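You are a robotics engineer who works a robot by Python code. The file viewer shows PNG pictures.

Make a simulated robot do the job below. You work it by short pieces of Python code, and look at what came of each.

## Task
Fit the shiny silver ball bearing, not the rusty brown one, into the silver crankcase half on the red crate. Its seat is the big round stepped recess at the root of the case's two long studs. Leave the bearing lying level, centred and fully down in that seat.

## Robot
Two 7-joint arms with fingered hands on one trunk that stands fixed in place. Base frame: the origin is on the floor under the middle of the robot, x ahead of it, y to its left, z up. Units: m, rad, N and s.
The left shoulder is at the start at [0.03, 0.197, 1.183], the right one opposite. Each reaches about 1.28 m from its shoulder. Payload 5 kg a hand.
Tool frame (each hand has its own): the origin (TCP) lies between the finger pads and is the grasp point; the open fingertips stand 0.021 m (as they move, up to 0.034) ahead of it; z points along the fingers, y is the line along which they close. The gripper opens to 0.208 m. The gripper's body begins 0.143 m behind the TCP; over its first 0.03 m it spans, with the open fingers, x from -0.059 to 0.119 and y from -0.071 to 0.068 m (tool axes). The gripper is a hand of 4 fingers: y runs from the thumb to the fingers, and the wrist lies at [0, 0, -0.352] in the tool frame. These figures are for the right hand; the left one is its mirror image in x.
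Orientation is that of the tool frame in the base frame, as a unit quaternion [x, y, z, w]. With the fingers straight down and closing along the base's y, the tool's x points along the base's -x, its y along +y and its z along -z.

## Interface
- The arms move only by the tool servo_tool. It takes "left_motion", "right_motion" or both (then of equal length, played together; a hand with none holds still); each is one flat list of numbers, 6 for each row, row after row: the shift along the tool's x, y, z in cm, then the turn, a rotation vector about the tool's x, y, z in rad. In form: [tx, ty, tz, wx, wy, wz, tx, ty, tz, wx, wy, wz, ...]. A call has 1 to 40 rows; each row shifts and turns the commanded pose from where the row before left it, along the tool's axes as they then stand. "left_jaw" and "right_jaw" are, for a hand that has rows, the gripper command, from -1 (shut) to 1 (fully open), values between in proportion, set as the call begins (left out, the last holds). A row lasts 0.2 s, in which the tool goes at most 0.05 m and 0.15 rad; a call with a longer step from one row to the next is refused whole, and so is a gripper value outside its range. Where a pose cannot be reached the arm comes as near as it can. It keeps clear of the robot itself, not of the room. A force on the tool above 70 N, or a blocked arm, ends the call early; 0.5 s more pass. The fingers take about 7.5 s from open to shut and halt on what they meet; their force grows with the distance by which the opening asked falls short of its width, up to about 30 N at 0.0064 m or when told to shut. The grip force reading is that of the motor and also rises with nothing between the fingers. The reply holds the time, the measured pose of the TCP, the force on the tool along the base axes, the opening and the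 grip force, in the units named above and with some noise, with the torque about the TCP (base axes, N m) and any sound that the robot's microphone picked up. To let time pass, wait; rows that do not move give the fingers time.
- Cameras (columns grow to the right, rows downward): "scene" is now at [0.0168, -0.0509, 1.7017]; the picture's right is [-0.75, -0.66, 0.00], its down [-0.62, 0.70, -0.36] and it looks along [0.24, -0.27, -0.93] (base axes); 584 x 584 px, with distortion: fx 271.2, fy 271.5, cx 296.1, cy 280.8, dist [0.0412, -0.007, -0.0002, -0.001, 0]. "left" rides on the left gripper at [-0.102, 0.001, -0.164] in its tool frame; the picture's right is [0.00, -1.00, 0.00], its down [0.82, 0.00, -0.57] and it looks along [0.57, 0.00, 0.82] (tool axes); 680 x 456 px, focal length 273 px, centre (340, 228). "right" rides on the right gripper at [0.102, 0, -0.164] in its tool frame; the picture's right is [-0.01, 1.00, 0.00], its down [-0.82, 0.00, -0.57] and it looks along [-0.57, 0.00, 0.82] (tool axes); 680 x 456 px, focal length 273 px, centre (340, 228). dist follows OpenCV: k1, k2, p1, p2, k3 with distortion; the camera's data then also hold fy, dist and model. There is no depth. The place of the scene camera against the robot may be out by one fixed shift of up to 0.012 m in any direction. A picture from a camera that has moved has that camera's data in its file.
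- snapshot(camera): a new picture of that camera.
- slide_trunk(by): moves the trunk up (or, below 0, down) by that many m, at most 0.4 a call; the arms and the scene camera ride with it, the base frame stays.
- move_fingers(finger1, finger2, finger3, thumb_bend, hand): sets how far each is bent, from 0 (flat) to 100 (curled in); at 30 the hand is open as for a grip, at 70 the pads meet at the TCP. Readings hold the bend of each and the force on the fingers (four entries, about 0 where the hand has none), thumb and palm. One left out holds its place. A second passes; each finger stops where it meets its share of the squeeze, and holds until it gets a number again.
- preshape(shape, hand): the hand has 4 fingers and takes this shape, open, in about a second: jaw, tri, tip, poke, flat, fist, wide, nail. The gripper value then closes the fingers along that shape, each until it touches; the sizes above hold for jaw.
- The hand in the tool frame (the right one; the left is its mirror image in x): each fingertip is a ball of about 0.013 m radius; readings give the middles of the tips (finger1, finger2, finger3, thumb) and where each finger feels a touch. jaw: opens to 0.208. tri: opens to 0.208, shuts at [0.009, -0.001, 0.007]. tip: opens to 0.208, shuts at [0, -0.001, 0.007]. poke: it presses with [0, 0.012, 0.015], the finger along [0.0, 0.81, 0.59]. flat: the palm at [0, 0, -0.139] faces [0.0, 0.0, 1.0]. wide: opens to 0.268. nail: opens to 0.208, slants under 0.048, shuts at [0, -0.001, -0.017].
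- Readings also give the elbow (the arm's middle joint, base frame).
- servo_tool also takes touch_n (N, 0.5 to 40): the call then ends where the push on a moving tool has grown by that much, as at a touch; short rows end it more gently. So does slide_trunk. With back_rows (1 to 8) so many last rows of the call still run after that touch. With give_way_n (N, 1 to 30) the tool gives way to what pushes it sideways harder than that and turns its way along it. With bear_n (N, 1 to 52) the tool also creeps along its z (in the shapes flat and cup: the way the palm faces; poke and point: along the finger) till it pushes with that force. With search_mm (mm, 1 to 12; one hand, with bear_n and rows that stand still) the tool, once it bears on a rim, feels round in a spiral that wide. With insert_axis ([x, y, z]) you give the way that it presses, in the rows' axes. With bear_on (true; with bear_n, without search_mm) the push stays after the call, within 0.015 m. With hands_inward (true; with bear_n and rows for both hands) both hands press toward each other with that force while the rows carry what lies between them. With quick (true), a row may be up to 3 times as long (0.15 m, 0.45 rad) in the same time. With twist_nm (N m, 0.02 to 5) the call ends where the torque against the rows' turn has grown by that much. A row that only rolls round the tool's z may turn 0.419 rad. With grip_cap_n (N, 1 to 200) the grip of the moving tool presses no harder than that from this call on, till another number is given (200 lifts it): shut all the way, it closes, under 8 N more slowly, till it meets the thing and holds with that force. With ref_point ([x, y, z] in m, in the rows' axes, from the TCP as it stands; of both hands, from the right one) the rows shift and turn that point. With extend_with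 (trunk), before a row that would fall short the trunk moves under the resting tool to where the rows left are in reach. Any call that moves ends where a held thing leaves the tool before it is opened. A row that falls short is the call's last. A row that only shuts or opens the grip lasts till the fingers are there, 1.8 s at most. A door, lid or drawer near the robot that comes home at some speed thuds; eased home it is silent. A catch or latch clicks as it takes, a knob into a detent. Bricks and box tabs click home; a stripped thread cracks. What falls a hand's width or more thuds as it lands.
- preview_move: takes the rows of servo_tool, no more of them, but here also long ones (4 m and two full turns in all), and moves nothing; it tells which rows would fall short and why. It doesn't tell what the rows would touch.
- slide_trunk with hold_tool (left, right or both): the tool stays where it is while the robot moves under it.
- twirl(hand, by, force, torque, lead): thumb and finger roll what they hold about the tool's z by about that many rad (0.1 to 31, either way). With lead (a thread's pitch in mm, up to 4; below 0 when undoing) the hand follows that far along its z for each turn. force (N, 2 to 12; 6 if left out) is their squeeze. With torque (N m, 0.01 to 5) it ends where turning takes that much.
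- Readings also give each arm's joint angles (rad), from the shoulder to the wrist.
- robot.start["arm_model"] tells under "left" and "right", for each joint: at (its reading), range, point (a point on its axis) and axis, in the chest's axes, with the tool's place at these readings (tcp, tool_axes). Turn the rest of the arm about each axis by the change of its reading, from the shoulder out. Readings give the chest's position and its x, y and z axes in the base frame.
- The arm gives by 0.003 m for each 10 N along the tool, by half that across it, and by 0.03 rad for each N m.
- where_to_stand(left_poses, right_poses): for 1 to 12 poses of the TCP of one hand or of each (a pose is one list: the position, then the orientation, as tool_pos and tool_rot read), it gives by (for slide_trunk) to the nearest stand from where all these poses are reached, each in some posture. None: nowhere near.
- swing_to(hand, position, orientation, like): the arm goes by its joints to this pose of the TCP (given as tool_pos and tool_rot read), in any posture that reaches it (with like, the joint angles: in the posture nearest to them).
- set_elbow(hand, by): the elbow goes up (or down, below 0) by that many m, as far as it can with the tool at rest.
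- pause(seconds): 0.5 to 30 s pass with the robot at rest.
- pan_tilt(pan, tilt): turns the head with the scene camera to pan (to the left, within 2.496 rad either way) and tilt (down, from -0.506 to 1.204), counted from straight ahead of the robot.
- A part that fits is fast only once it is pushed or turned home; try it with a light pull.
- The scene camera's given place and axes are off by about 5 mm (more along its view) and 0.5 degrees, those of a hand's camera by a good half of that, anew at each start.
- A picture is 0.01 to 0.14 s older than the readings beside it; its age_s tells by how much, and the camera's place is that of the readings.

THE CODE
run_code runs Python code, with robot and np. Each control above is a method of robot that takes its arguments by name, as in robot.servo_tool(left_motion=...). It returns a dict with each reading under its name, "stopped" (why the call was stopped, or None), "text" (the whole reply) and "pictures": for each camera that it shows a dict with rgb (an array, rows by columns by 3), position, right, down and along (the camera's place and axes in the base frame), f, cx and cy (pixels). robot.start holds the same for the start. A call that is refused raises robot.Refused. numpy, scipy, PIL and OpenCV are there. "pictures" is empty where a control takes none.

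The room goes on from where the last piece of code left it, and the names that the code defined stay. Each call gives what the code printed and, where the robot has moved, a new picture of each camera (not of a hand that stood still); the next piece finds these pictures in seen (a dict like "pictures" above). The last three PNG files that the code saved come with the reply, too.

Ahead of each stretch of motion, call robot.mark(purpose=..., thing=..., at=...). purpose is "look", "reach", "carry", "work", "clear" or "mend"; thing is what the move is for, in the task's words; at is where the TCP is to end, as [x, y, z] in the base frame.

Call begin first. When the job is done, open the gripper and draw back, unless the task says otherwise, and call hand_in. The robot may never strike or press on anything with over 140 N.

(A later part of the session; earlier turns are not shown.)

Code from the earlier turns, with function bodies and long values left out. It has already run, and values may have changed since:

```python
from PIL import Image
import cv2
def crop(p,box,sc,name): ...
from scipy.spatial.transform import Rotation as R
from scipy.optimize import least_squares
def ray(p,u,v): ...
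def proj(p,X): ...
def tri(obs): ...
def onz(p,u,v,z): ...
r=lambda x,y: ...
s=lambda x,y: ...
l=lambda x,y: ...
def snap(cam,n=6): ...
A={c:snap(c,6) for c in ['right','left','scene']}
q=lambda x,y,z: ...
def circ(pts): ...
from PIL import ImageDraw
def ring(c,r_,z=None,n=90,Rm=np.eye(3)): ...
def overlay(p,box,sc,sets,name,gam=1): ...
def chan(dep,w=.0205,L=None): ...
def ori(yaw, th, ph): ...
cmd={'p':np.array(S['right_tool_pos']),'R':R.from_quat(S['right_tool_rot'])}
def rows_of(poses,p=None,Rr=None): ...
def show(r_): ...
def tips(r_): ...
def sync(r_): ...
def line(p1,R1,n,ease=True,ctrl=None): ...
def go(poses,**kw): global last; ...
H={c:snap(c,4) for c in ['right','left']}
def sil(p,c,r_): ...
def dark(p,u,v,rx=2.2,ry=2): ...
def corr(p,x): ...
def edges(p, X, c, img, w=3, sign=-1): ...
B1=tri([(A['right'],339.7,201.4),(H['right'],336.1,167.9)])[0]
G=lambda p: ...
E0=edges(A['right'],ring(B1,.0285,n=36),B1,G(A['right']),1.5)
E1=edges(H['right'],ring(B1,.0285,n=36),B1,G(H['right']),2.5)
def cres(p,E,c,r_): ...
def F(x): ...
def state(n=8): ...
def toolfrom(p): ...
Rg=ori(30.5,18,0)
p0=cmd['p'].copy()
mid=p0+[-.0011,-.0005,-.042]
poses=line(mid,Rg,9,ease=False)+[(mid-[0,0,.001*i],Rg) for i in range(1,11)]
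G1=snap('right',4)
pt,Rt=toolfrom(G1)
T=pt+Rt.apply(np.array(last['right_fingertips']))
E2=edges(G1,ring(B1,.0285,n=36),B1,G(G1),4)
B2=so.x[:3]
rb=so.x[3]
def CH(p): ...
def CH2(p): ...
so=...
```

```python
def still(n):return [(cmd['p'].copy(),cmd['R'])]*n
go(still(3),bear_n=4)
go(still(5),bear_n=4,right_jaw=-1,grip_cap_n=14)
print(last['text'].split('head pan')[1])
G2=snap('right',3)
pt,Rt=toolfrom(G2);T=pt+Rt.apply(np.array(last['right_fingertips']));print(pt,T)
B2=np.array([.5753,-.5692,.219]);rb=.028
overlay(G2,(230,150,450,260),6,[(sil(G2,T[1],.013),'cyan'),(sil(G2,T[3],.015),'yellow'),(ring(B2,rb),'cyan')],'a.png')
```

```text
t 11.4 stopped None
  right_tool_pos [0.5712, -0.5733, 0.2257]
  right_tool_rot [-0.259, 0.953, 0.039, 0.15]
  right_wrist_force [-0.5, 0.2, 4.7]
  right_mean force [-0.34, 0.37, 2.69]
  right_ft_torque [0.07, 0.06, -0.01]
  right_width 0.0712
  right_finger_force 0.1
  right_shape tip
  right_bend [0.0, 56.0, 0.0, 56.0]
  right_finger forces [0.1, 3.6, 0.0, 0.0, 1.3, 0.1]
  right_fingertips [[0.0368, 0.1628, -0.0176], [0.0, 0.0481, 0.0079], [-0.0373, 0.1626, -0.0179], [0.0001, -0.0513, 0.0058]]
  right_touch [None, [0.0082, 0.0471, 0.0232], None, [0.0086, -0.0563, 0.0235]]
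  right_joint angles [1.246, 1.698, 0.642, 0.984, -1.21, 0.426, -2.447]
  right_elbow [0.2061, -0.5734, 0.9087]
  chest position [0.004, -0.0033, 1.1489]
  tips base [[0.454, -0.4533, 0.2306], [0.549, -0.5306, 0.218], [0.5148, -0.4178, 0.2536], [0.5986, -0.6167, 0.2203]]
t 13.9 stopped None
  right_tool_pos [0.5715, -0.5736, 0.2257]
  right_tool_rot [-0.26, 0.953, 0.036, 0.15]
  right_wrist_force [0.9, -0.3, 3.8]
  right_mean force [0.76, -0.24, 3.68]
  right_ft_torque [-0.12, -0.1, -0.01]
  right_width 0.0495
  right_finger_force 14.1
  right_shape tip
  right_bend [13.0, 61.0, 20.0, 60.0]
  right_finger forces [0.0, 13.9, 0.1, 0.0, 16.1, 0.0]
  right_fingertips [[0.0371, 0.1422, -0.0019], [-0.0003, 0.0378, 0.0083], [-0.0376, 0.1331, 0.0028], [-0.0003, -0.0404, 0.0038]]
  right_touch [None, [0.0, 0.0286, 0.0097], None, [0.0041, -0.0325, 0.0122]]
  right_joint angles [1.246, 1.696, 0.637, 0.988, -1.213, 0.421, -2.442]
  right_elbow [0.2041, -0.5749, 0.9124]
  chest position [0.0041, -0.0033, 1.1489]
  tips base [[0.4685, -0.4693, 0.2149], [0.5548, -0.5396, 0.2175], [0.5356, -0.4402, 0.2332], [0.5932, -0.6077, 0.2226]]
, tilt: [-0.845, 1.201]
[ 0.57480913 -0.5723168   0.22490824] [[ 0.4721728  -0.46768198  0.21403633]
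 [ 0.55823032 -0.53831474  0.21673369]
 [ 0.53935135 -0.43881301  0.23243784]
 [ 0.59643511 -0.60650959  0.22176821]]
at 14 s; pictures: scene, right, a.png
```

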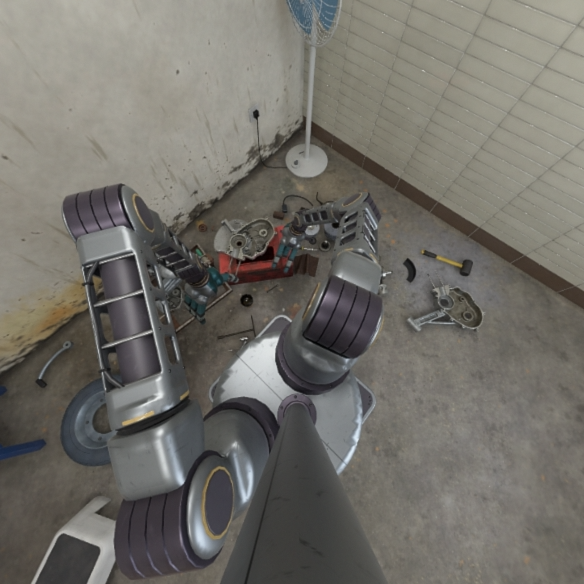

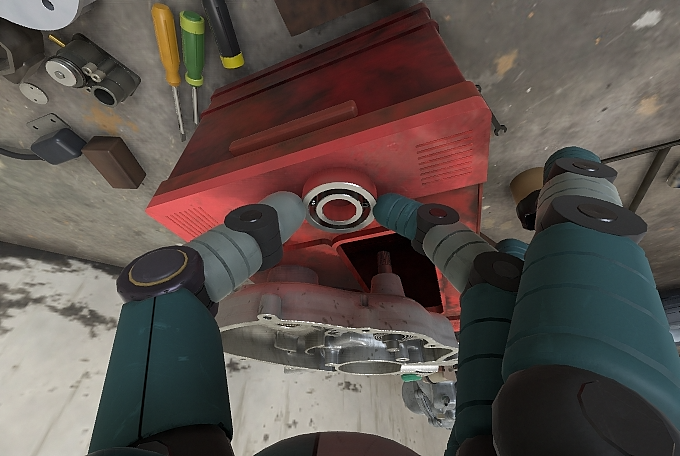

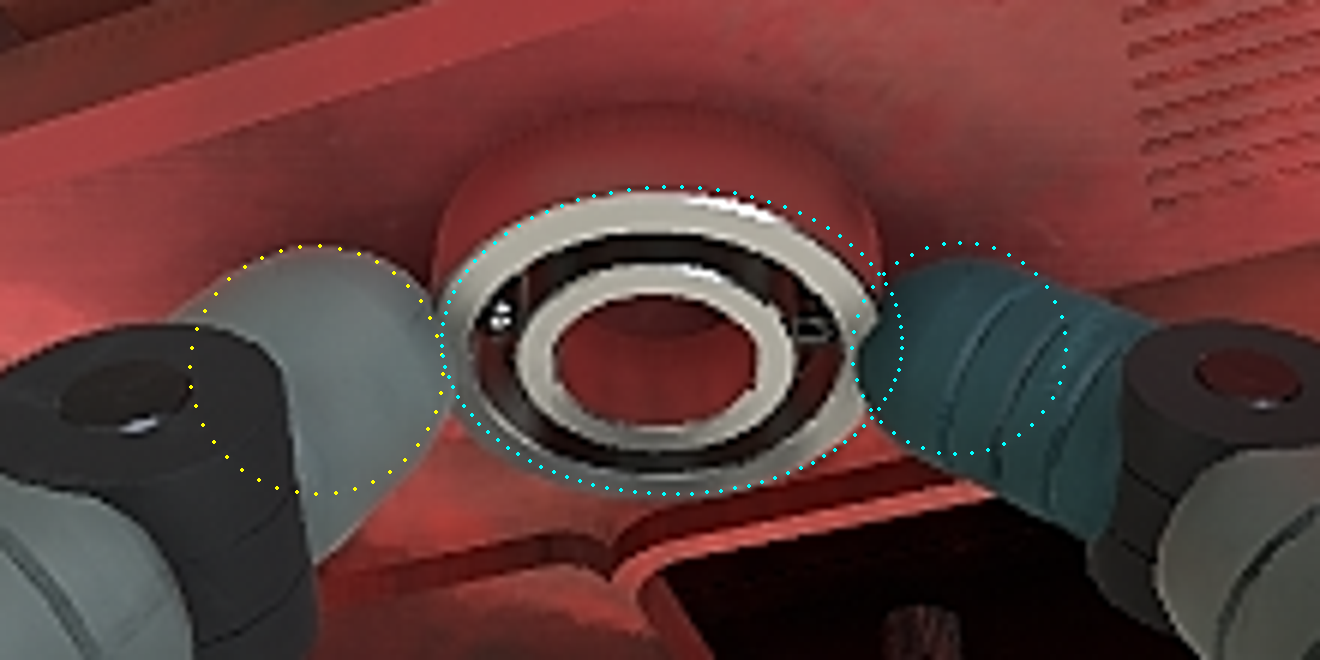

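```python
robot.mark(purpose='carry',thing='shiny silver ball bearing',at=[0.775,-0.402,0.30])
go(line(cmd['p']+[0,0,.014],cmd['R'],4))
G3=snap('right',3)
pt,Rt=toolfrom(G3);T=pt+Rt.apply(np.array(last['right_fingertips']));print(pt,T)
overlay(G3,(230,150,450,260),6,[(sil(G3,T[1],.013),'cyan'),(sil(G3,T[3],.015),'yellow')],'a.png')
```

```text
t 15.2 stopped None
  right_tool_pos [0.5716, -0.5718, 0.2365]
  right_tool_rot [-0.259, 0.953, 0.038, 0.15]
  right_wrist_force [1.2, -0.4, -2.0]
  right_ft_torque [0.01, 0.04, 0.02]
  right_width 0.0362
  right_finger_force 6.5
  right_shape tip
  right_bend [14.0, 65.0, 26.0, 63.0]
  right_finger forces [0.0, 7.1, 0.0, 0.0, 8.4, 0.0]
  right_fingertips [[0.0365, 0.1403, -0.0006], [0.0002, 0.0259, 0.0069], [-0.0368, 0.1241, 0.0061], [-0.0001, -0.032, 0.0048]]
  right_touch [None, [0.0004, 0.0156, 0.0096], None, [0.0027, -0.0355, 0.0223]]
  right_joint angles [1.244, 1.662, 0.62, 1.033, -1.218, 0.41, -2.403]
  right_elbow [0.2068, -0.5832, 0.9252]
  chest position [0.0044, -0.0036, 1.1489]
  tips base [[0.4706, -0.4684, 0.2252], [0.5602, -0.5485, 0.2297], [0.5407, -0.446, 0.2413], [0.5891, -0.5986, 0.2321]]
[ 0.57427969 -0.57257087  0.2369124 ] [[ 0.47343645 -0.46904664  0.22550737]
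 [ 0.56289955 -0.54927397  0.23011482]
 [ 0.54362971 -0.44674649  0.24150202]
 [ 0.59175757 -0.59945454  0.23257163]]
at 15 s; pictures: scene, right, a.png
```

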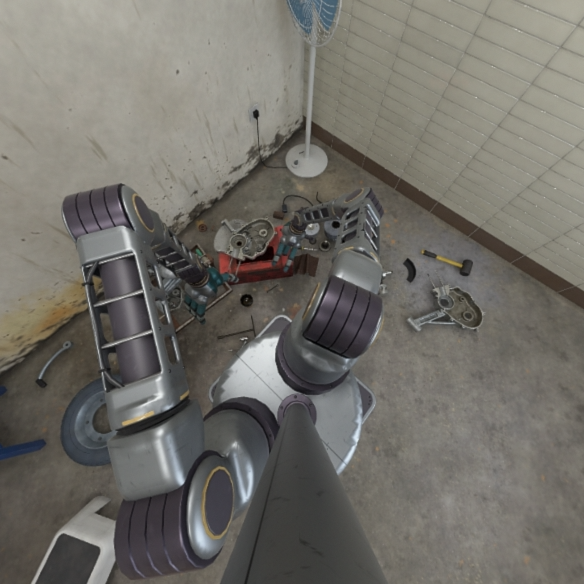

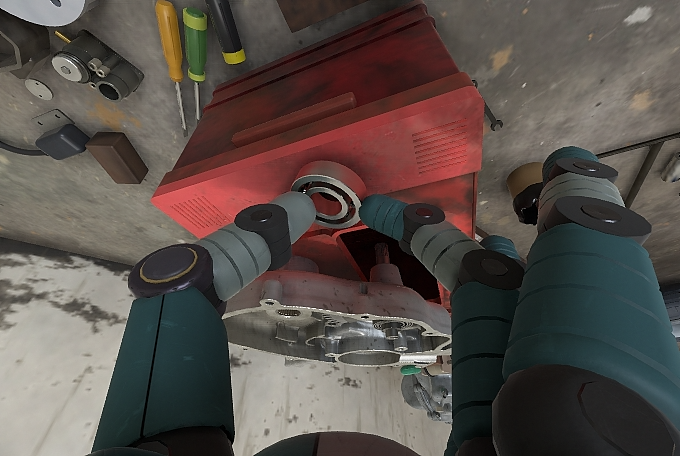

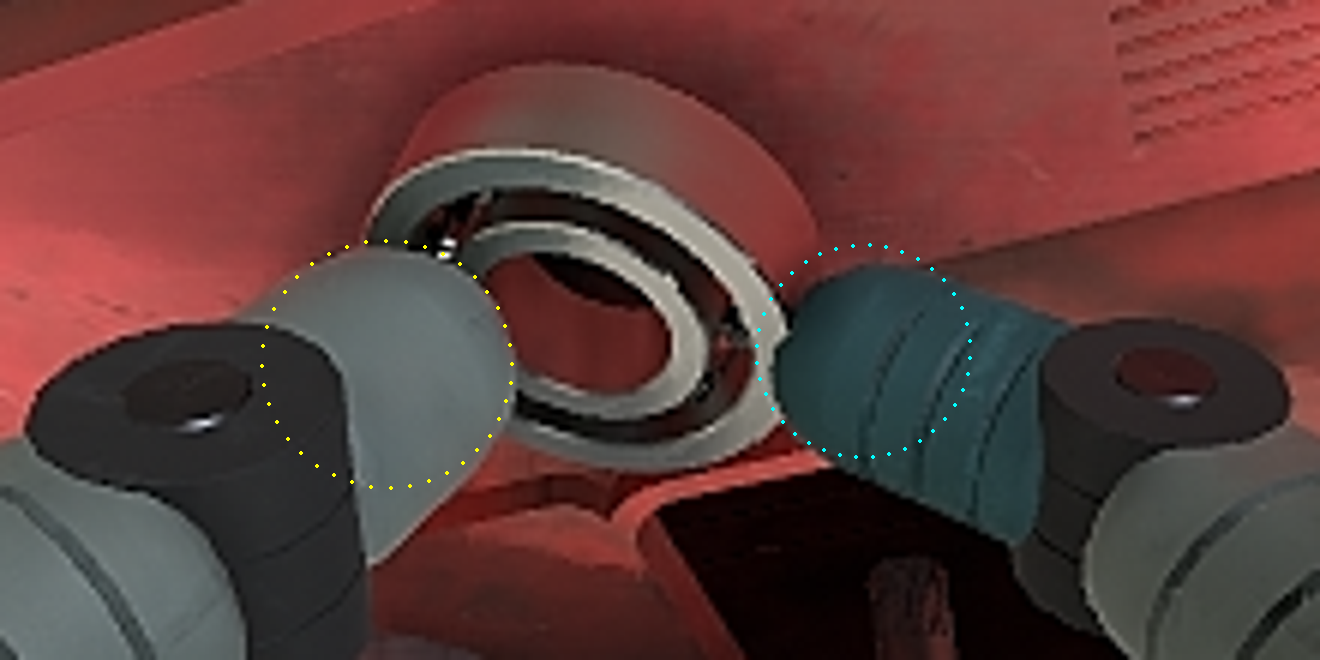

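```python
robot.mark(purpose='mend',thing='shiny silver ball bearing',at=[float(v) for v in cmd['p']])
go(still(7),right_jaw=-0.25)
G4=snap('right',3)
crop(G4,(140,60,500,280),4,'a.png')
# crate geometry from the start, hover and touch pictures
hh=lambda x,y:(H['right'],200+x/5-.4,120+y/5-.4)
aa=lambda x,y:(A['right'],270+x/5-.4,150+y/5-.4)
print('band corner1',tri([aa(58,437),(H['right'],160,178),(G1,144,211)]))
print('band corner2',tri([aa(572,87),hh(1318,103)]))
print('notch',tri([aa(420,362),hh(648,458)]))
print('opening corner',tri([aa(432,364),hh(675,447)]))
for nm,p_ in dict(e1=aa(200,270),e2=aa(350,90),s1=aa(200,480),s2=aa(480,175),o1=aa(480,310),o2=aa(540,250),r1=aa(300,462),r2=aa(390,378)).items():print(nm,onz(*p_,.200).round(4))
def topview(p,c,z,half=.09,res=.0002,name='b.png',marks=[]):
    t=np.arange(-half,half,res);Yg,Xg=np.meshgrid(c[1]-t,c[0]-t)
    U=proj(p,np.stack([Xg.ravel(),Yg.ravel(),0*Xg.ravel()+z],1)).reshape(*Xg.shape,2).astype(np.float32)
    im=Image.fromarray(cv2.remap(p['rgb'],U[...,0],U[...,1],cv2.INTER_CUBIC));d=ImageDraw.Draw(im)
    for X,col in marks:
        for x_,y_,_ in X:
            a,b=(c[1]-y_+half)/res,(c[0]-x_+half)/res;d.ellipse([a-1.5,b-1.5,a+1.5,b+1.5],fill=col)
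    im.save(name)
topview(G4,[.577,-.569],.200,marks=[(ring([.577,-.569,0],.0288),'cyan'),(ring([.577,-.569,0],.04),'yellow'),(ring([.577,-.569,0],.05),'white')])
```

```text
t 17.8 stopped None
  right_tool_pos [0.5712, -0.5725, 0.2382]
  right_tool_rot [-0.259, 0.954, 0.037, 0.149]
  right_wrist_force [-0.7, -0.1, -0.6]
  right_mean force [0.02, -0.08, -0.1]
  right_ft_torque [-0.01, -0.03, 0.0]
  right_width 0.0772
  right_finger_force 0.2
  right_shape tip
  right_bend [0.0, 55.0, 0.0, 55.0]
  right_finger forces [0.0, 0.1, 0.0, 0.0, 0.1, 0.0]
  right_fingertips [[0.0368, 0.1641, -0.0208], [0.0004, 0.0505, 0.0083], [-0.0369, 0.1639, -0.0204], [0.0003, -0.0541, 0.0059]]
  right_joint angles [1.246, 1.66, 0.616, 1.038, -1.22, 0.408, -2.402]
  right_elbow [0.2044, -0.5852, 0.9269]
  chest position [0.0043, -0.0035, 1.1489]
  tips base [[0.4526, -0.4517, 0.2458], [0.5476, -0.5279, 0.2298], [0.5134, -0.4162, 0.2677], [0.5998, -0.6185, 0.2328]]
band corner1 (array([ 0.67129152, -0.6981596 ,  0.20565976]), [array([0.3, 0.3]), array([ 0.4, -1.8]), array([-1.3,  1.1])])
band corner2 (array([ 0.51084785, -0.48483932,  0.20151216]), [array([0.1, 0.3]), array([ 0.3, -0.7])])
notch (array([ 0.63514695, -0.54147366,  0.20649495]), [array([-0.9,  1.5]), array([ 2.9, -2.2])])
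opening corner (array([ 0.63892405, -0.53471982,  0.19923978]), [array([-0.3,  0.7]), array([ 1.2, -1. ])])
e1 [ 0.5895 -0.6309  0.2   ]
e2 [ 0.5116 -0.5688  0.2   ]
s1 [ 0.6997 -0.6384  0.2   ]
s2 [ 0.5473 -0.5177  0.2   ]
o1 [ 0.6095 -0.5147  0.2   ]
o2 [ 0.581  -0.4916  0.2   ]
r1 [ 0.6896 -0.5923  0.2   ]
r2 [ 0.6438 -0.5521  0.2   ]
at 18 s; pictures: scene, right, a.png, b.png
```

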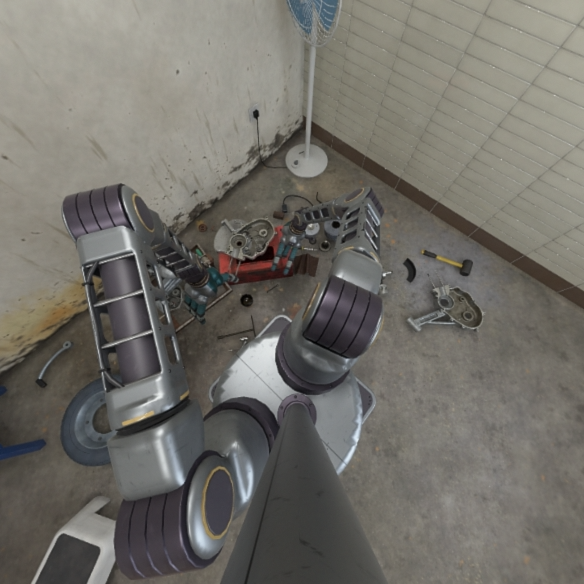

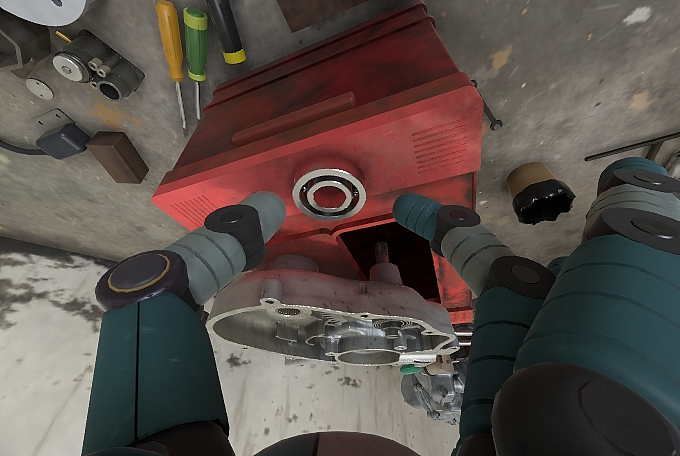

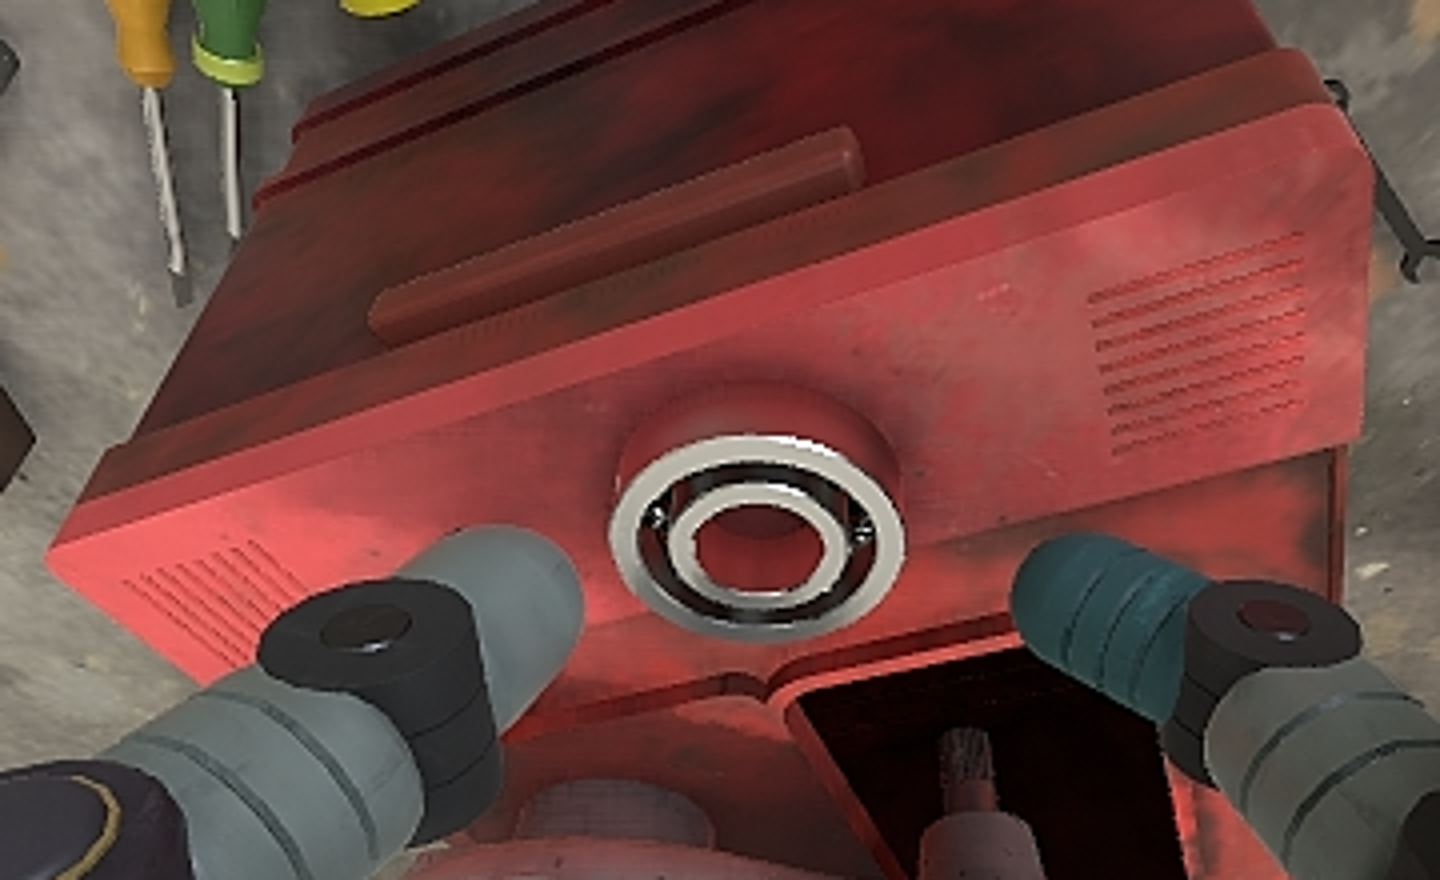

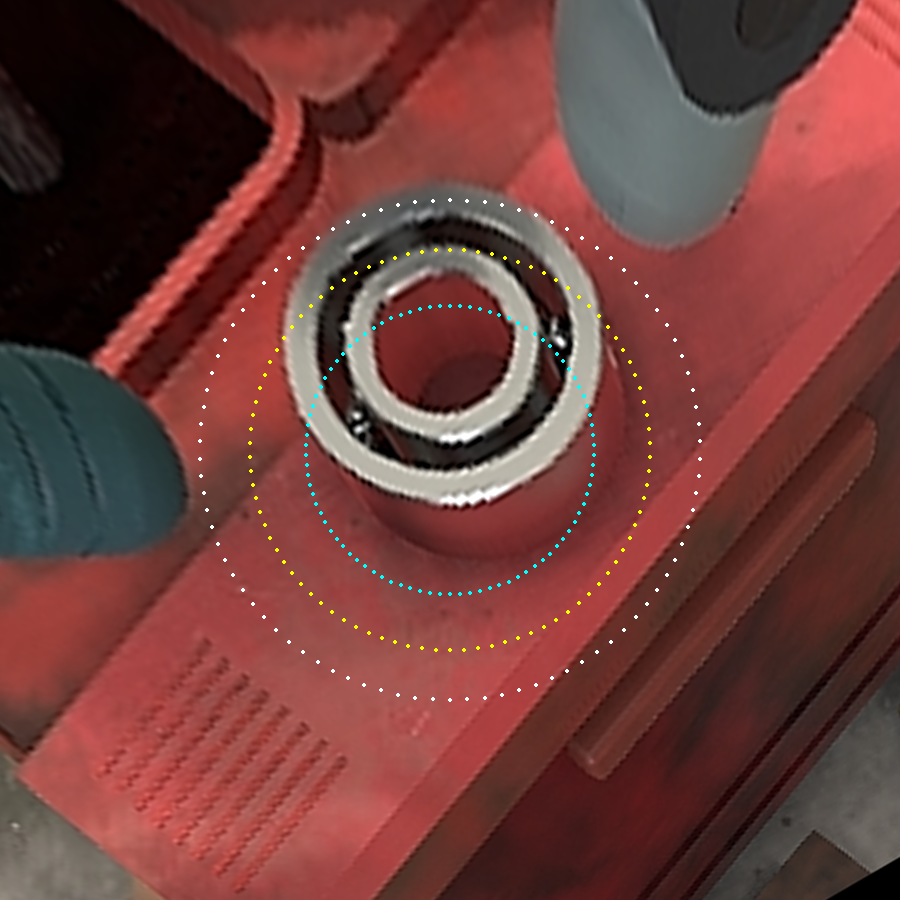

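```python
def fitpose(p,sets,x0,box,sc):
    # sets: list of (radius, dz, [(x,y) in crop])
    def f(x):
        Rm=R.from_rotvec([x[3],x[4],0]).as_matrix();res=[]
        for r_,dz,pts in sets:
            U=proj(p,ring(x[:3]+Rm[:,2]*dz,r_,Rm=Rm,n=1440))
            for a,b in pts:
                u=np.array([box[0]+(a+.5)/sc-.5,box[1]+(b+.5)/sc-.5]);d=np.linalg.norm(U-u,axis=1);i=d.argmin()
                t=U[(i+1)%len(U)]-U[i-1];t/=np.linalg.norm(t);res.append(t[0]*(u-U[i])[1]-t[1]*(u-U[i])[0])
        return np.array(res)
    so=least_squares(f,x0,x_scale=[.001]*3+[.02]*2,diff_step=1e-4);return so.x,so.fun.std()
x,sd=fitpose(G3,[(.0286,0,[(365,228),(395,180),(450,155),(520,148),(600,163),(680,207),(745,270),(740,445),(690,468),(620,470),(555,455),(515,437)]),(.0286,-.016,[(420,125),(480,77),(560,63),(650,80),(740,130),(805,205)])],[.577,-.571,.222,.3,.2],(230,150),6)
pt,Rt=toolfrom(G3);Rm=R.from_rotvec([x[3],x[4],0])
print(x,sd,np.degrees(Rm.magnitude()))
for nm,c in dict(f=[0.0004,0.0156,0.0096],t=[0.0027,-0.0355,0.0223],fc=[0.0002,0.0259,0.0069],tc=[-0.0001,-0.032,0.0048]).items():
    w=pt+Rt.apply(c);b=Rm.inv().apply(w-x[:3]);print(nm,w.round(4),'radius',np.hypot(*b[:2]).round(4),'dz',b[2].round(4))
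print('lowest',ring(x[:3]-Rm.apply([0,0,.016]),.0286,Rm=Rm.as_matrix())[:,2].min())
overlay(G3,(260,150,400,250),9,[(ring(x[:3],.0286,Rm=Rm.as_matrix()),'cyan'),(pt+Rt.apply([[0.0004,0.0156,0.0096],[0.0027,-0.0355,0.0223]]),'yellow')],'a.png',.7)
L4=snap('left',6);crop(L4,(540,60,680,230),6,'b.png')
S4=snap('scene',6);crop(S4,(250,200,340,290),11,'c.png')
```

```text
[ 0.5844746  -0.5787155   0.22212613  0.25843867  0.15439406] 0.3179069814627195 17.248606112120267
f [ 0.5686 -0.5579  0.2275] radius 0.0266 dz -0.0025
t [ 0.5959 -0.6012  0.2151] radius 0.0262 dz 0.0007
fc [ 0.5629 -0.5493  0.2301] radius 0.0372 dz -0.0031
tc [ 0.5918 -0.5995  0.2326] radius 0.018 dz 0.0164
lowest 0.19836621129458443
at 18 s; pictures: a.png, b.png, c.png
```

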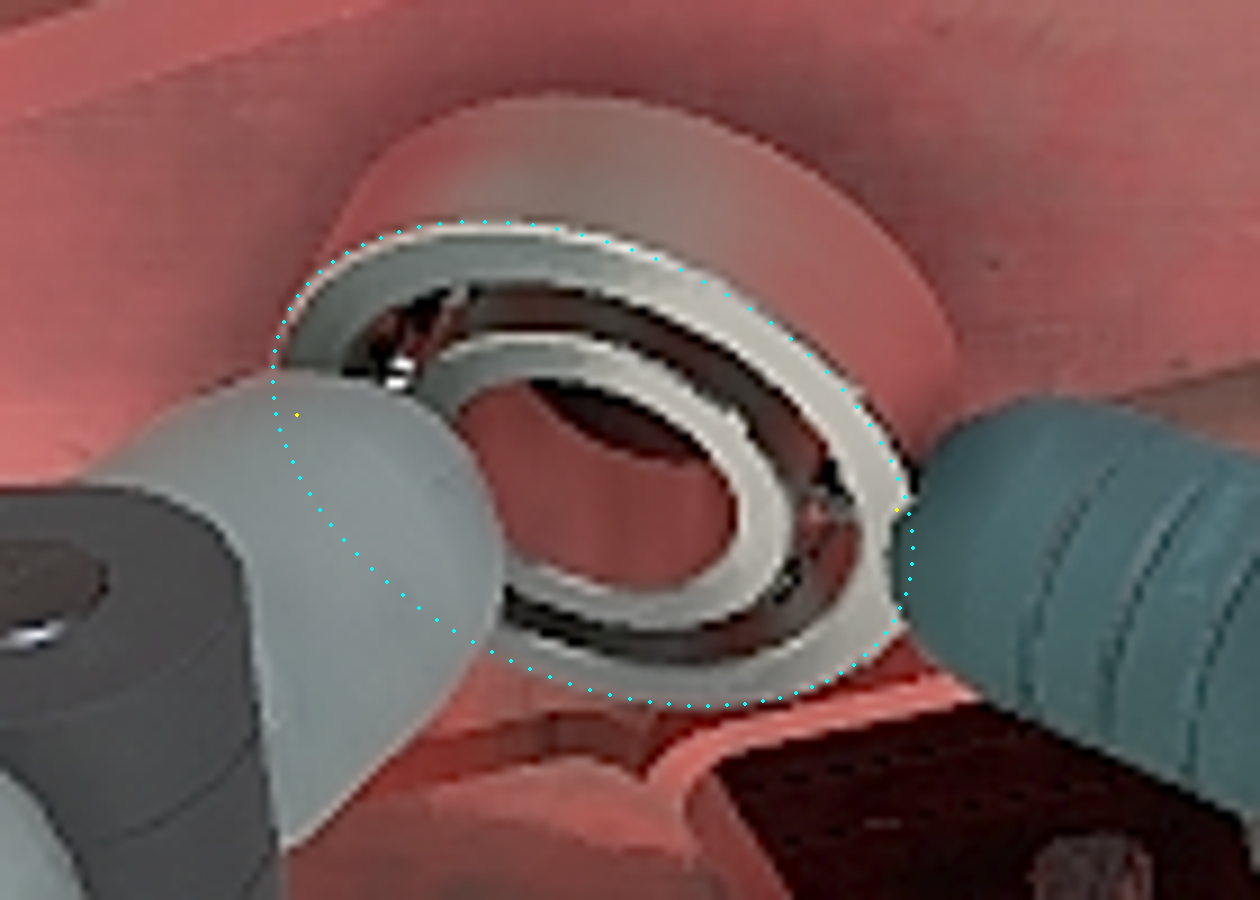

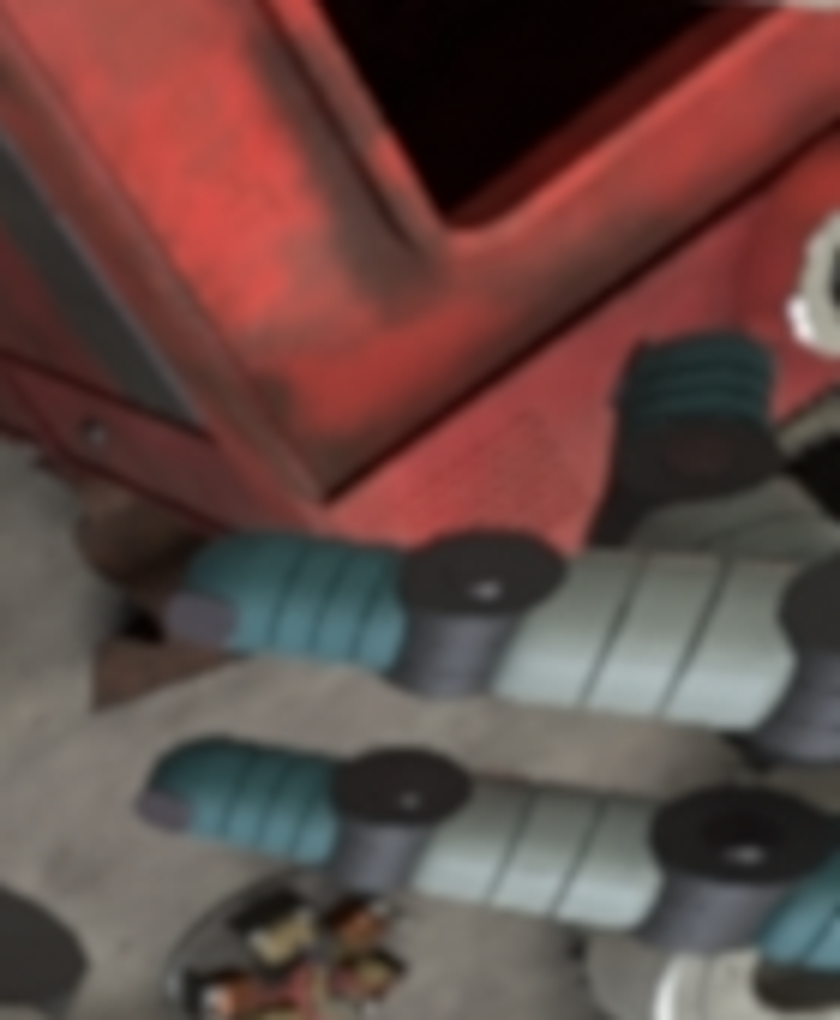

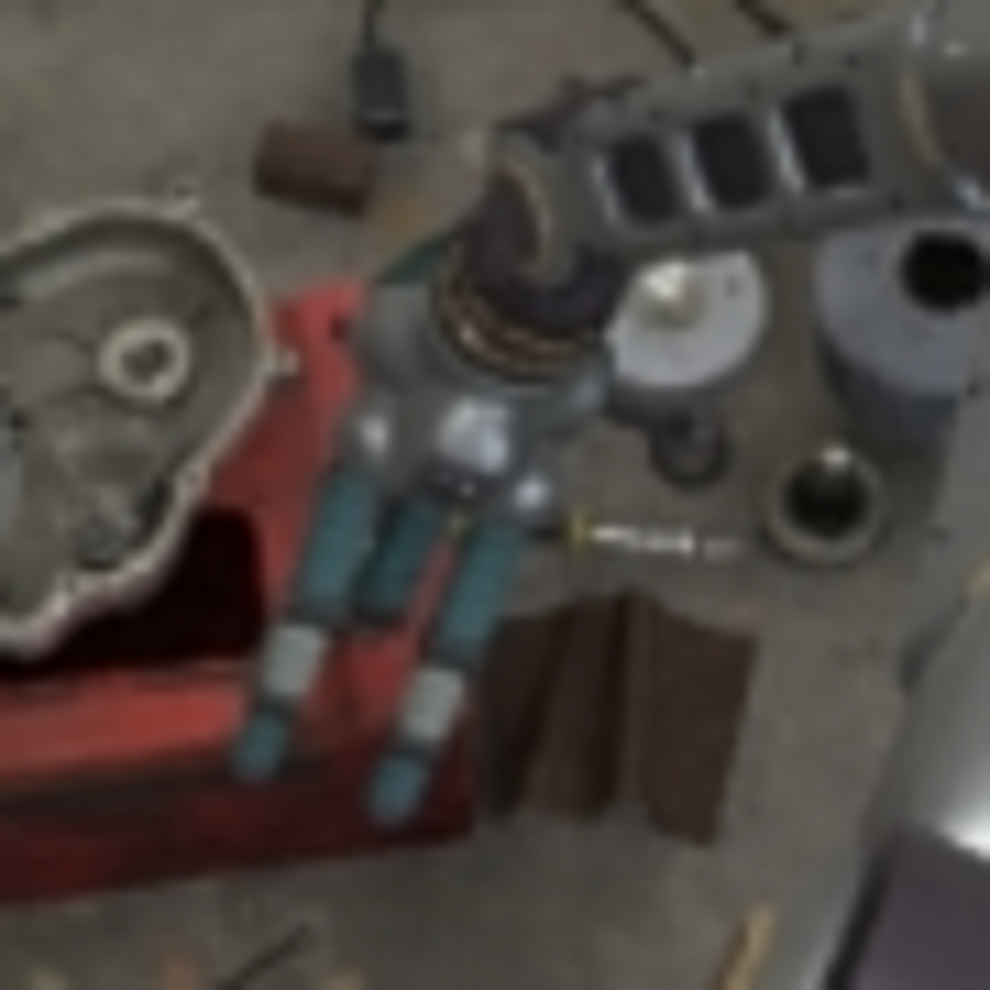

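```python
def findB(p,z,guess,r0=.0286):
    c=np.array([*guess[:2],z])
    for w in (5,2.5):
        E=edges(p,ring(c,r0,n=60),c,CH(p),w)
        so=least_squares(lambda x:cres(p,E,np.array([x[0],x[1],z]),x[2]),[c[0],c[1],r0],x_scale=.001,loss='cauchy',f_scale=.4)
        c=np.array([*so.x[:2],z])
    return c,so.x[2],np.median(abs(so.fun))
Bn,rr,sd=findB(G4,.216,onz(G4,329.2,197,.216));print(Bn,rr,sd)
g4=lambda x,y,z:onz(G4,140+x/4-.375,60+y/4-.375,z)
e1,e2=g4(400,438,.2),g4(1100,212,.2);ed=(e2-e1)/np.linalg.norm(e2-e1);nE=np.array([-ed[1],ed[0],0]);print(e1,e2,nE,(e1-Bn)@nE)
for xy in [(500,478),(560,462),(620,448),(680,452),(730,478),(825,482)]:print(onz(*aa(*xy),.277).round(3))
print('low boss',onz(*aa(610,396),.215).round(3),tri([aa(596,372),(G4,140+966/4,60+735/4)]))
pt,Rt=toolfrom(G4);print('cam-based tcp',pt,'cmd',cmd['p'],'rot diff',(Rt*cmd['R'].inv()).as_rotvec())
R2=ori(10,12,-1)
tcp=Bn+R2.apply([0,0,-.007])
for q_ in ([-.050,.164,-.02],[-.052,.135,-.05],[-.053,.10,-.085]):print((tcp+R2.apply(q_)).round(3))
print(robot.preview_move(right_motion=rows_of([(tcp,R2),(tcp+[0.007,-.038,0],ori(10,12,-3)),([.6,-.6,.33],ori(10,12,-3)),([.78,-.40,.33],ori(10,12,-3)),([.78,-.40,.28],ori(10,12,-7))]))['text'])
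```

```text
[ 0.5833751  -0.57510114  0.216     ] 0.02890220784574597 0.11467610032150954
[ 0.60602844 -0.64239255  0.2       ] [ 0.50231752 -0.55708905  0.2       ] [-0.63523901 -0.77231561  0.        ] 0.03757992269186535
[ 0.638 -0.512  0.277]
[ 0.631 -0.489  0.277]
[ 0.624 -0.467  0.277]
[ 0.626 -0.444  0.277]
[ 0.639 -0.423  0.277]
[ 0.641 -0.386  0.277]
low boss [ 0.643 -0.459  0.215] (array([ 0.66248013, -0.45760004,  0.17196399]), [array([-0.4,  0.8]), array([ 1.4, -1. ])])
cam-based tcp [ 0.57437795 -0.57183681  0.23813459] cmd [ 0.5715 -0.5736  0.2397] rot diff [ 0.00186231  0.00042203 -0.00263309]
[ 0.597 -0.407  0.256]
[ 0.598 -0.436  0.285]
[ 0.598 -0.473  0.319]
every row is in reach
right fingertips at the last pose, as now bent (base frame): [[0.709, -0.248, 0.31], [0.772, -0.347, 0.277], [0.78, -0.236, 0.326], [0.792, -0.45, 0.265]]
at 18 s; pictures: scene
```

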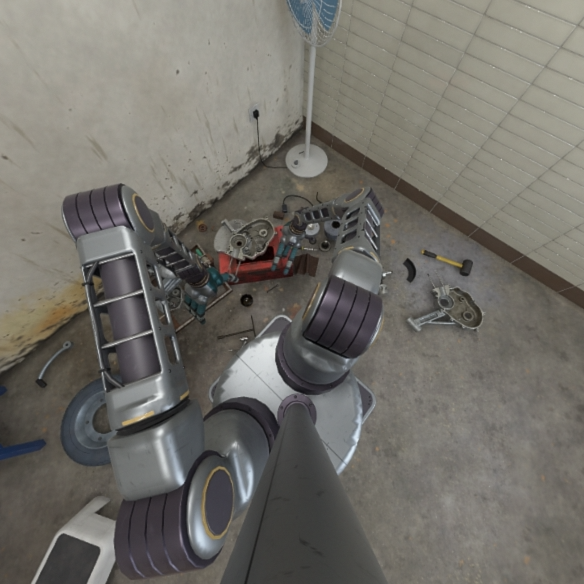

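```python
def csync(p):
    cmd['p'],cmd['R']=toolfrom(p)
csync(G4)
R2=ori(10,12,0);yt=R2.apply([0,1,0])
p1=Bn-R2.apply([0,0,.007]);p1[2]=.2268
p2=p1-.029*yt
robot.mark(purpose='mend',thing='shiny silver ball bearing',at=[float(v) for v in p2])
po=line(p1,R2,7)
po+=[(p1+(p2-p1)*u,R2) for u in (1-np.cos(np.pi*np.arange(1,10)/9))/2]
go(po,right_jaw=-0.34,touch_n=6)
G5=snap('right',3);csync(G5)
Bn,rr,sd=findB(G5,.216,cmd['p']+R2.apply([0,.005,.007]));print(Bn,rr,sd,'D',(e1-Bn)@nE,'in tool',cmd['R'].inv().apply(Bn-cmd['p']),cmd['p'])
T=cmd['p']+cmd['R'].apply(np.array(last['right_fingertips']))
overlay(G5,(230,130,450,260),6,[(sil(G5,T[1],.013),'cyan'),(sil(G5,T[3],.015),'yellow'),(ring(Bn,rr),'cyan')],'a.png')
```

```text
t 21.3 stopped None
  right_tool_pos [0.586, -0.6028, 0.226]
  right_tool_rot [-0.09, 0.99, 0.014, 0.105]
  right_wrist_force [0.1, -0.6, -0.2]
  right_ft_torque [0.03, 0.03, -0.04]
  right_width 0.0686
  right_finger_force 0.1
  right_shape tip
  right_bend [0.0, 57.0, 1.0, 57.0]
  right_finger forces [0.0, 0.5, 0.0, 0.0, 0.0, 0.0]
  right_fingertips [[0.0368, 0.1641, -0.0208], [0.0006, 0.0469, 0.0086], [-0.0371, 0.161, -0.0157], [-0.0006, -0.0503, 0.0056]]
  right_touch [None, [0.0033, 0.0354, 0.01], None, None]
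  right_joint angles [1.107, 1.653, 0.461, 0.935, -1.176, 0.393, -1.944]
  right_elbow [0.2595, -0.5603, 0.9361]
  chest position [0.0044, -0.0035, 1.1489]
  tips base [[0.5166, -0.4488, 0.24], [0.5787, -0.5564, 0.2179], [0.5893, -0.4387, 0.2506], [0.5968, -0.6519, 0.2202]]
[ 0.58422595 -0.59484872  0.216     ] 0.02878801075008492 0.1944076258569693 D 0.022869049626779103 in tool [0.00294002 0.00940565 0.00977494] [ 0.58675147 -0.60402096  0.22610699]
at 21 s; pictures: scene, right, a.png
```

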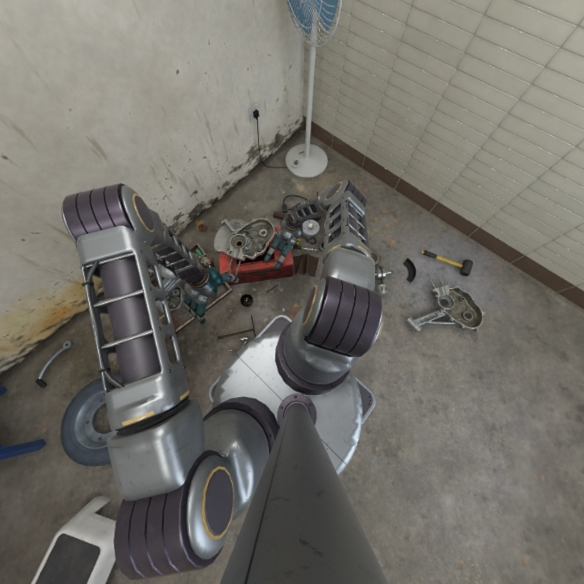

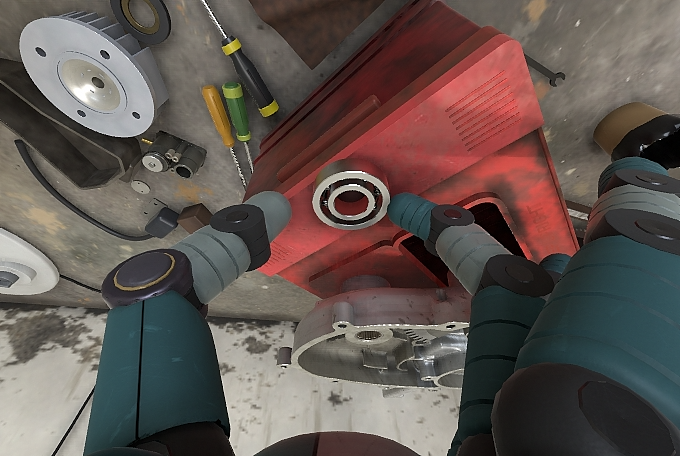

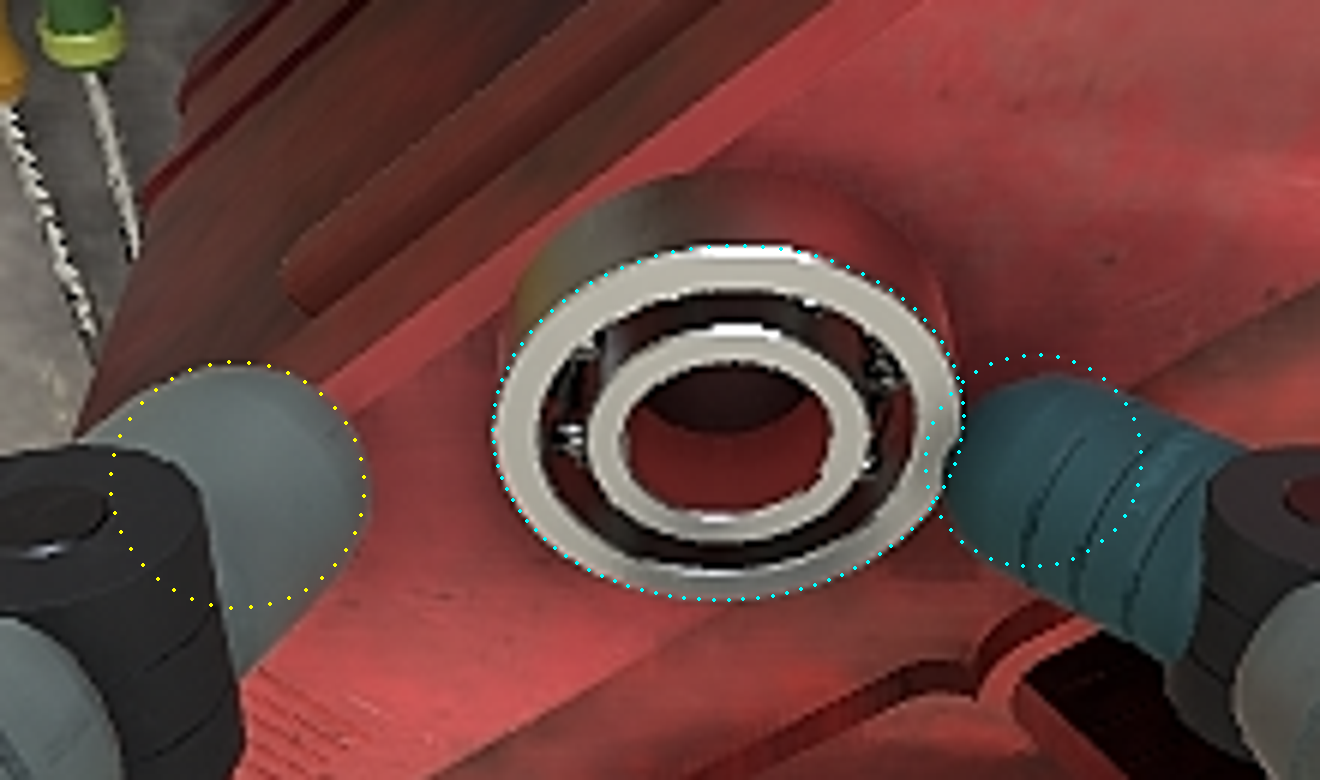

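```python
R3=ori(10,12,-4)
xh=R.from_euler('z',10,degrees=True).apply([-1,0,0])
p3=cmd['p']+.0033*xh-.001*yt;p3[2]=.2212
robot.mark(purpose='reach',thing='shiny silver ball bearing',at=[float(v) for v in p3])
go(line(p3,R3,7,ease=False),touch_n=3)
G6=snap('right',2);csync(G6);print(cmd['p'],(cmd['R']*R3.inv()).as_rotvec())
```

```text
t 23.8 stopped stopped in row 7 (right hand): the force on the tool changed by as much as was asked; the commanded pose now lies on the row's line, as far along as the tool got
  right_tool_pos [0.582, -0.605, 0.2206]
  right_tool_rot [-0.089, 0.99, 0.043, 0.102]
  right_wrist_force [0.6, 0.2, 3.0]
  right_ft_torque [0.14, 0.01, -0.02]
  right_width 0.0681
  right_finger_force 0.0
  right_shape tip
  right_bend [0.0, 57.0, 1.0, 57.0]
  right_finger forces [0.0, 2.5, 0.0, 0.0, 0.1, 0.0]
  right_fingertips [[0.0368, 0.1641, -0.0208], [0.0006, 0.0469, 0.0086], [-0.0371, 0.161, -0.0157], [-0.0006, -0.0503, 0.0056]]
  right_touch [None, [0.0073, 0.0453, 0.0214], None, None]
  right_joint angles [1.152, 1.705, 0.579, 0.846, -1.103, 0.496, -2.133]
  right_elbow [0.2474, -0.5549, 0.9153]
  chest position [0.0043, -0.0034, 1.1489]
  tips base [[0.5122, -0.4524, 0.2442], [0.5744, -0.5582, 0.2152], [0.5849, -0.4426, 0.2545], [0.593, -0.6536, 0.2119]]
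[ 0.58369662 -0.60537702  0.22116046] [-0.00233348 -0.00283189 -0.00433887]
at 24 s; pictures: scene, right
```

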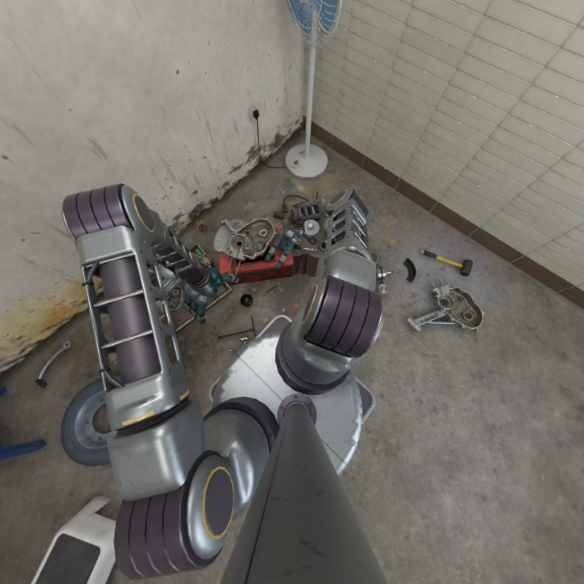

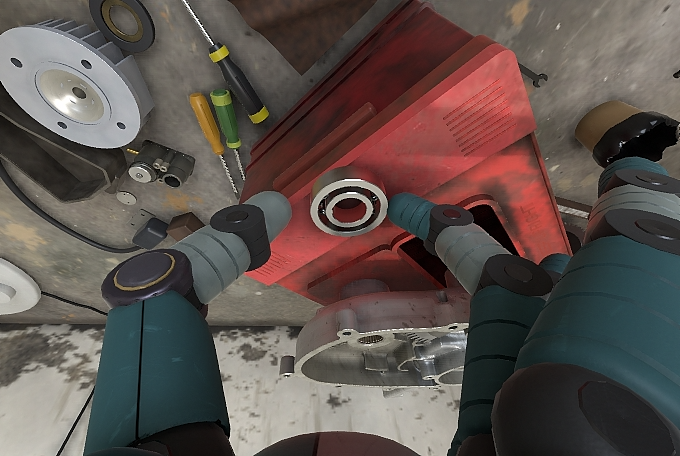

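```python
go(line(cmd['p']-.002*yt+[0,0,.0003],cmd['R'],3)+[(cmd['p']-.002*yt+[0,0,.0003],cmd['R'])]*4,right_jaw=-0.58,grip_cap_n=14)
def rel(r_):
    for i in (1,3):
        t_=r_.get('right_touch',[None]*4)[i]
        if t_ is not None:
            d=R.from_quat(r_['right_tool_rot']).apply(np.array(t_)-r_['right_fingertips'][i]);print(i,'touch-centre (yaw frame)',R.from_euler('z',-10,degrees=True).apply(d).round(4))
rel(last)
G7=snap('right',3);csync(G7)
Bn,rr,sd=findB(G7,.216,cmd['p']+R3.apply([0,0,.007]));print(Bn,rr,sd,'D',(e1-Bn)@nE,'in tool',cmd['R'].inv().apply(Bn-cmd['p']),cmd['p'])
T=cmd['p']+cmd['R'].apply(np.array(last['right_fingertips']));print(T)
overlay(G7,(230,130,450,260),6,[(sil(G7,T[1],.013),'cyan'),(sil(G7,T[3],.015),'yellow'),(ring(Bn,rr),'cyan')],'a.png')
```

```text
t 26.3 stopped None
  right_tool_pos [0.5825, -0.6054, 0.2209]
  right_tool_rot [-0.09, 0.99, 0.039, 0.101]
  right_wrist_force [-0.3, -1.0, -0.7]
  right_mean force [-0.6, 0.01, 0.17]
  right_ft_torque [0.08, 0.01, 0.02]
  right_width 0.0525
  right_finger_force 14.1
  right_shape tip
  right_bend [25.0, 61.0, 23.0, 60.0]
  right_finger forces [0.0, 13.6, 0.1, 0.1, 11.6, 0.1]
  right_fingertips [[0.0372, 0.1245, 0.0057], [0.0008, 0.0358, 0.0073], [-0.0368, 0.1275, 0.0043], [-0.0009, -0.0414, 0.0045]]
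  right_touch [None, [0.0021, 0.0279, 0.0085], None, [-0.0021, -0.0275, 0.0062]]
  right_joint angles [1.145, 1.702, 0.569, 0.846, -1.108, 0.49, -2.119]
  right_elbow [0.2457, -0.5552, 0.9161]
  chest position [0.0044, -0.0035, 1.1489]
  tips base [[0.5246, -0.4891, 0.215], [0.5765, -0.5697, 0.2157], [0.5951, -0.4737, 0.2318], [0.5919, -0.6454, 0.2142]]
1 touch-centre (yaw frame) [-0.0009 -0.0078 -0.0019]
3 touch-centre (yaw frame) [ 0.0013  0.014  -0.0006]
[ 0.587106   -0.60742676  0.216     ] 0.02890539162512844 0.22068810503363281 D 0.014984351563764405 in tool [-0.00108162 -0.00033945  0.00492743] [ 0.58504727 -0.60774264  0.22060722]
[[ 0.52747638 -0.49126512  0.21467774]
 [ 0.57912743 -0.57205384  0.21542699]
 [ 0.59797665 -0.47605496  0.23156927]
 [ 0.59437469 -0.64778973  0.21395513]]
at 26 s; pictures: scene, right, a.png
```

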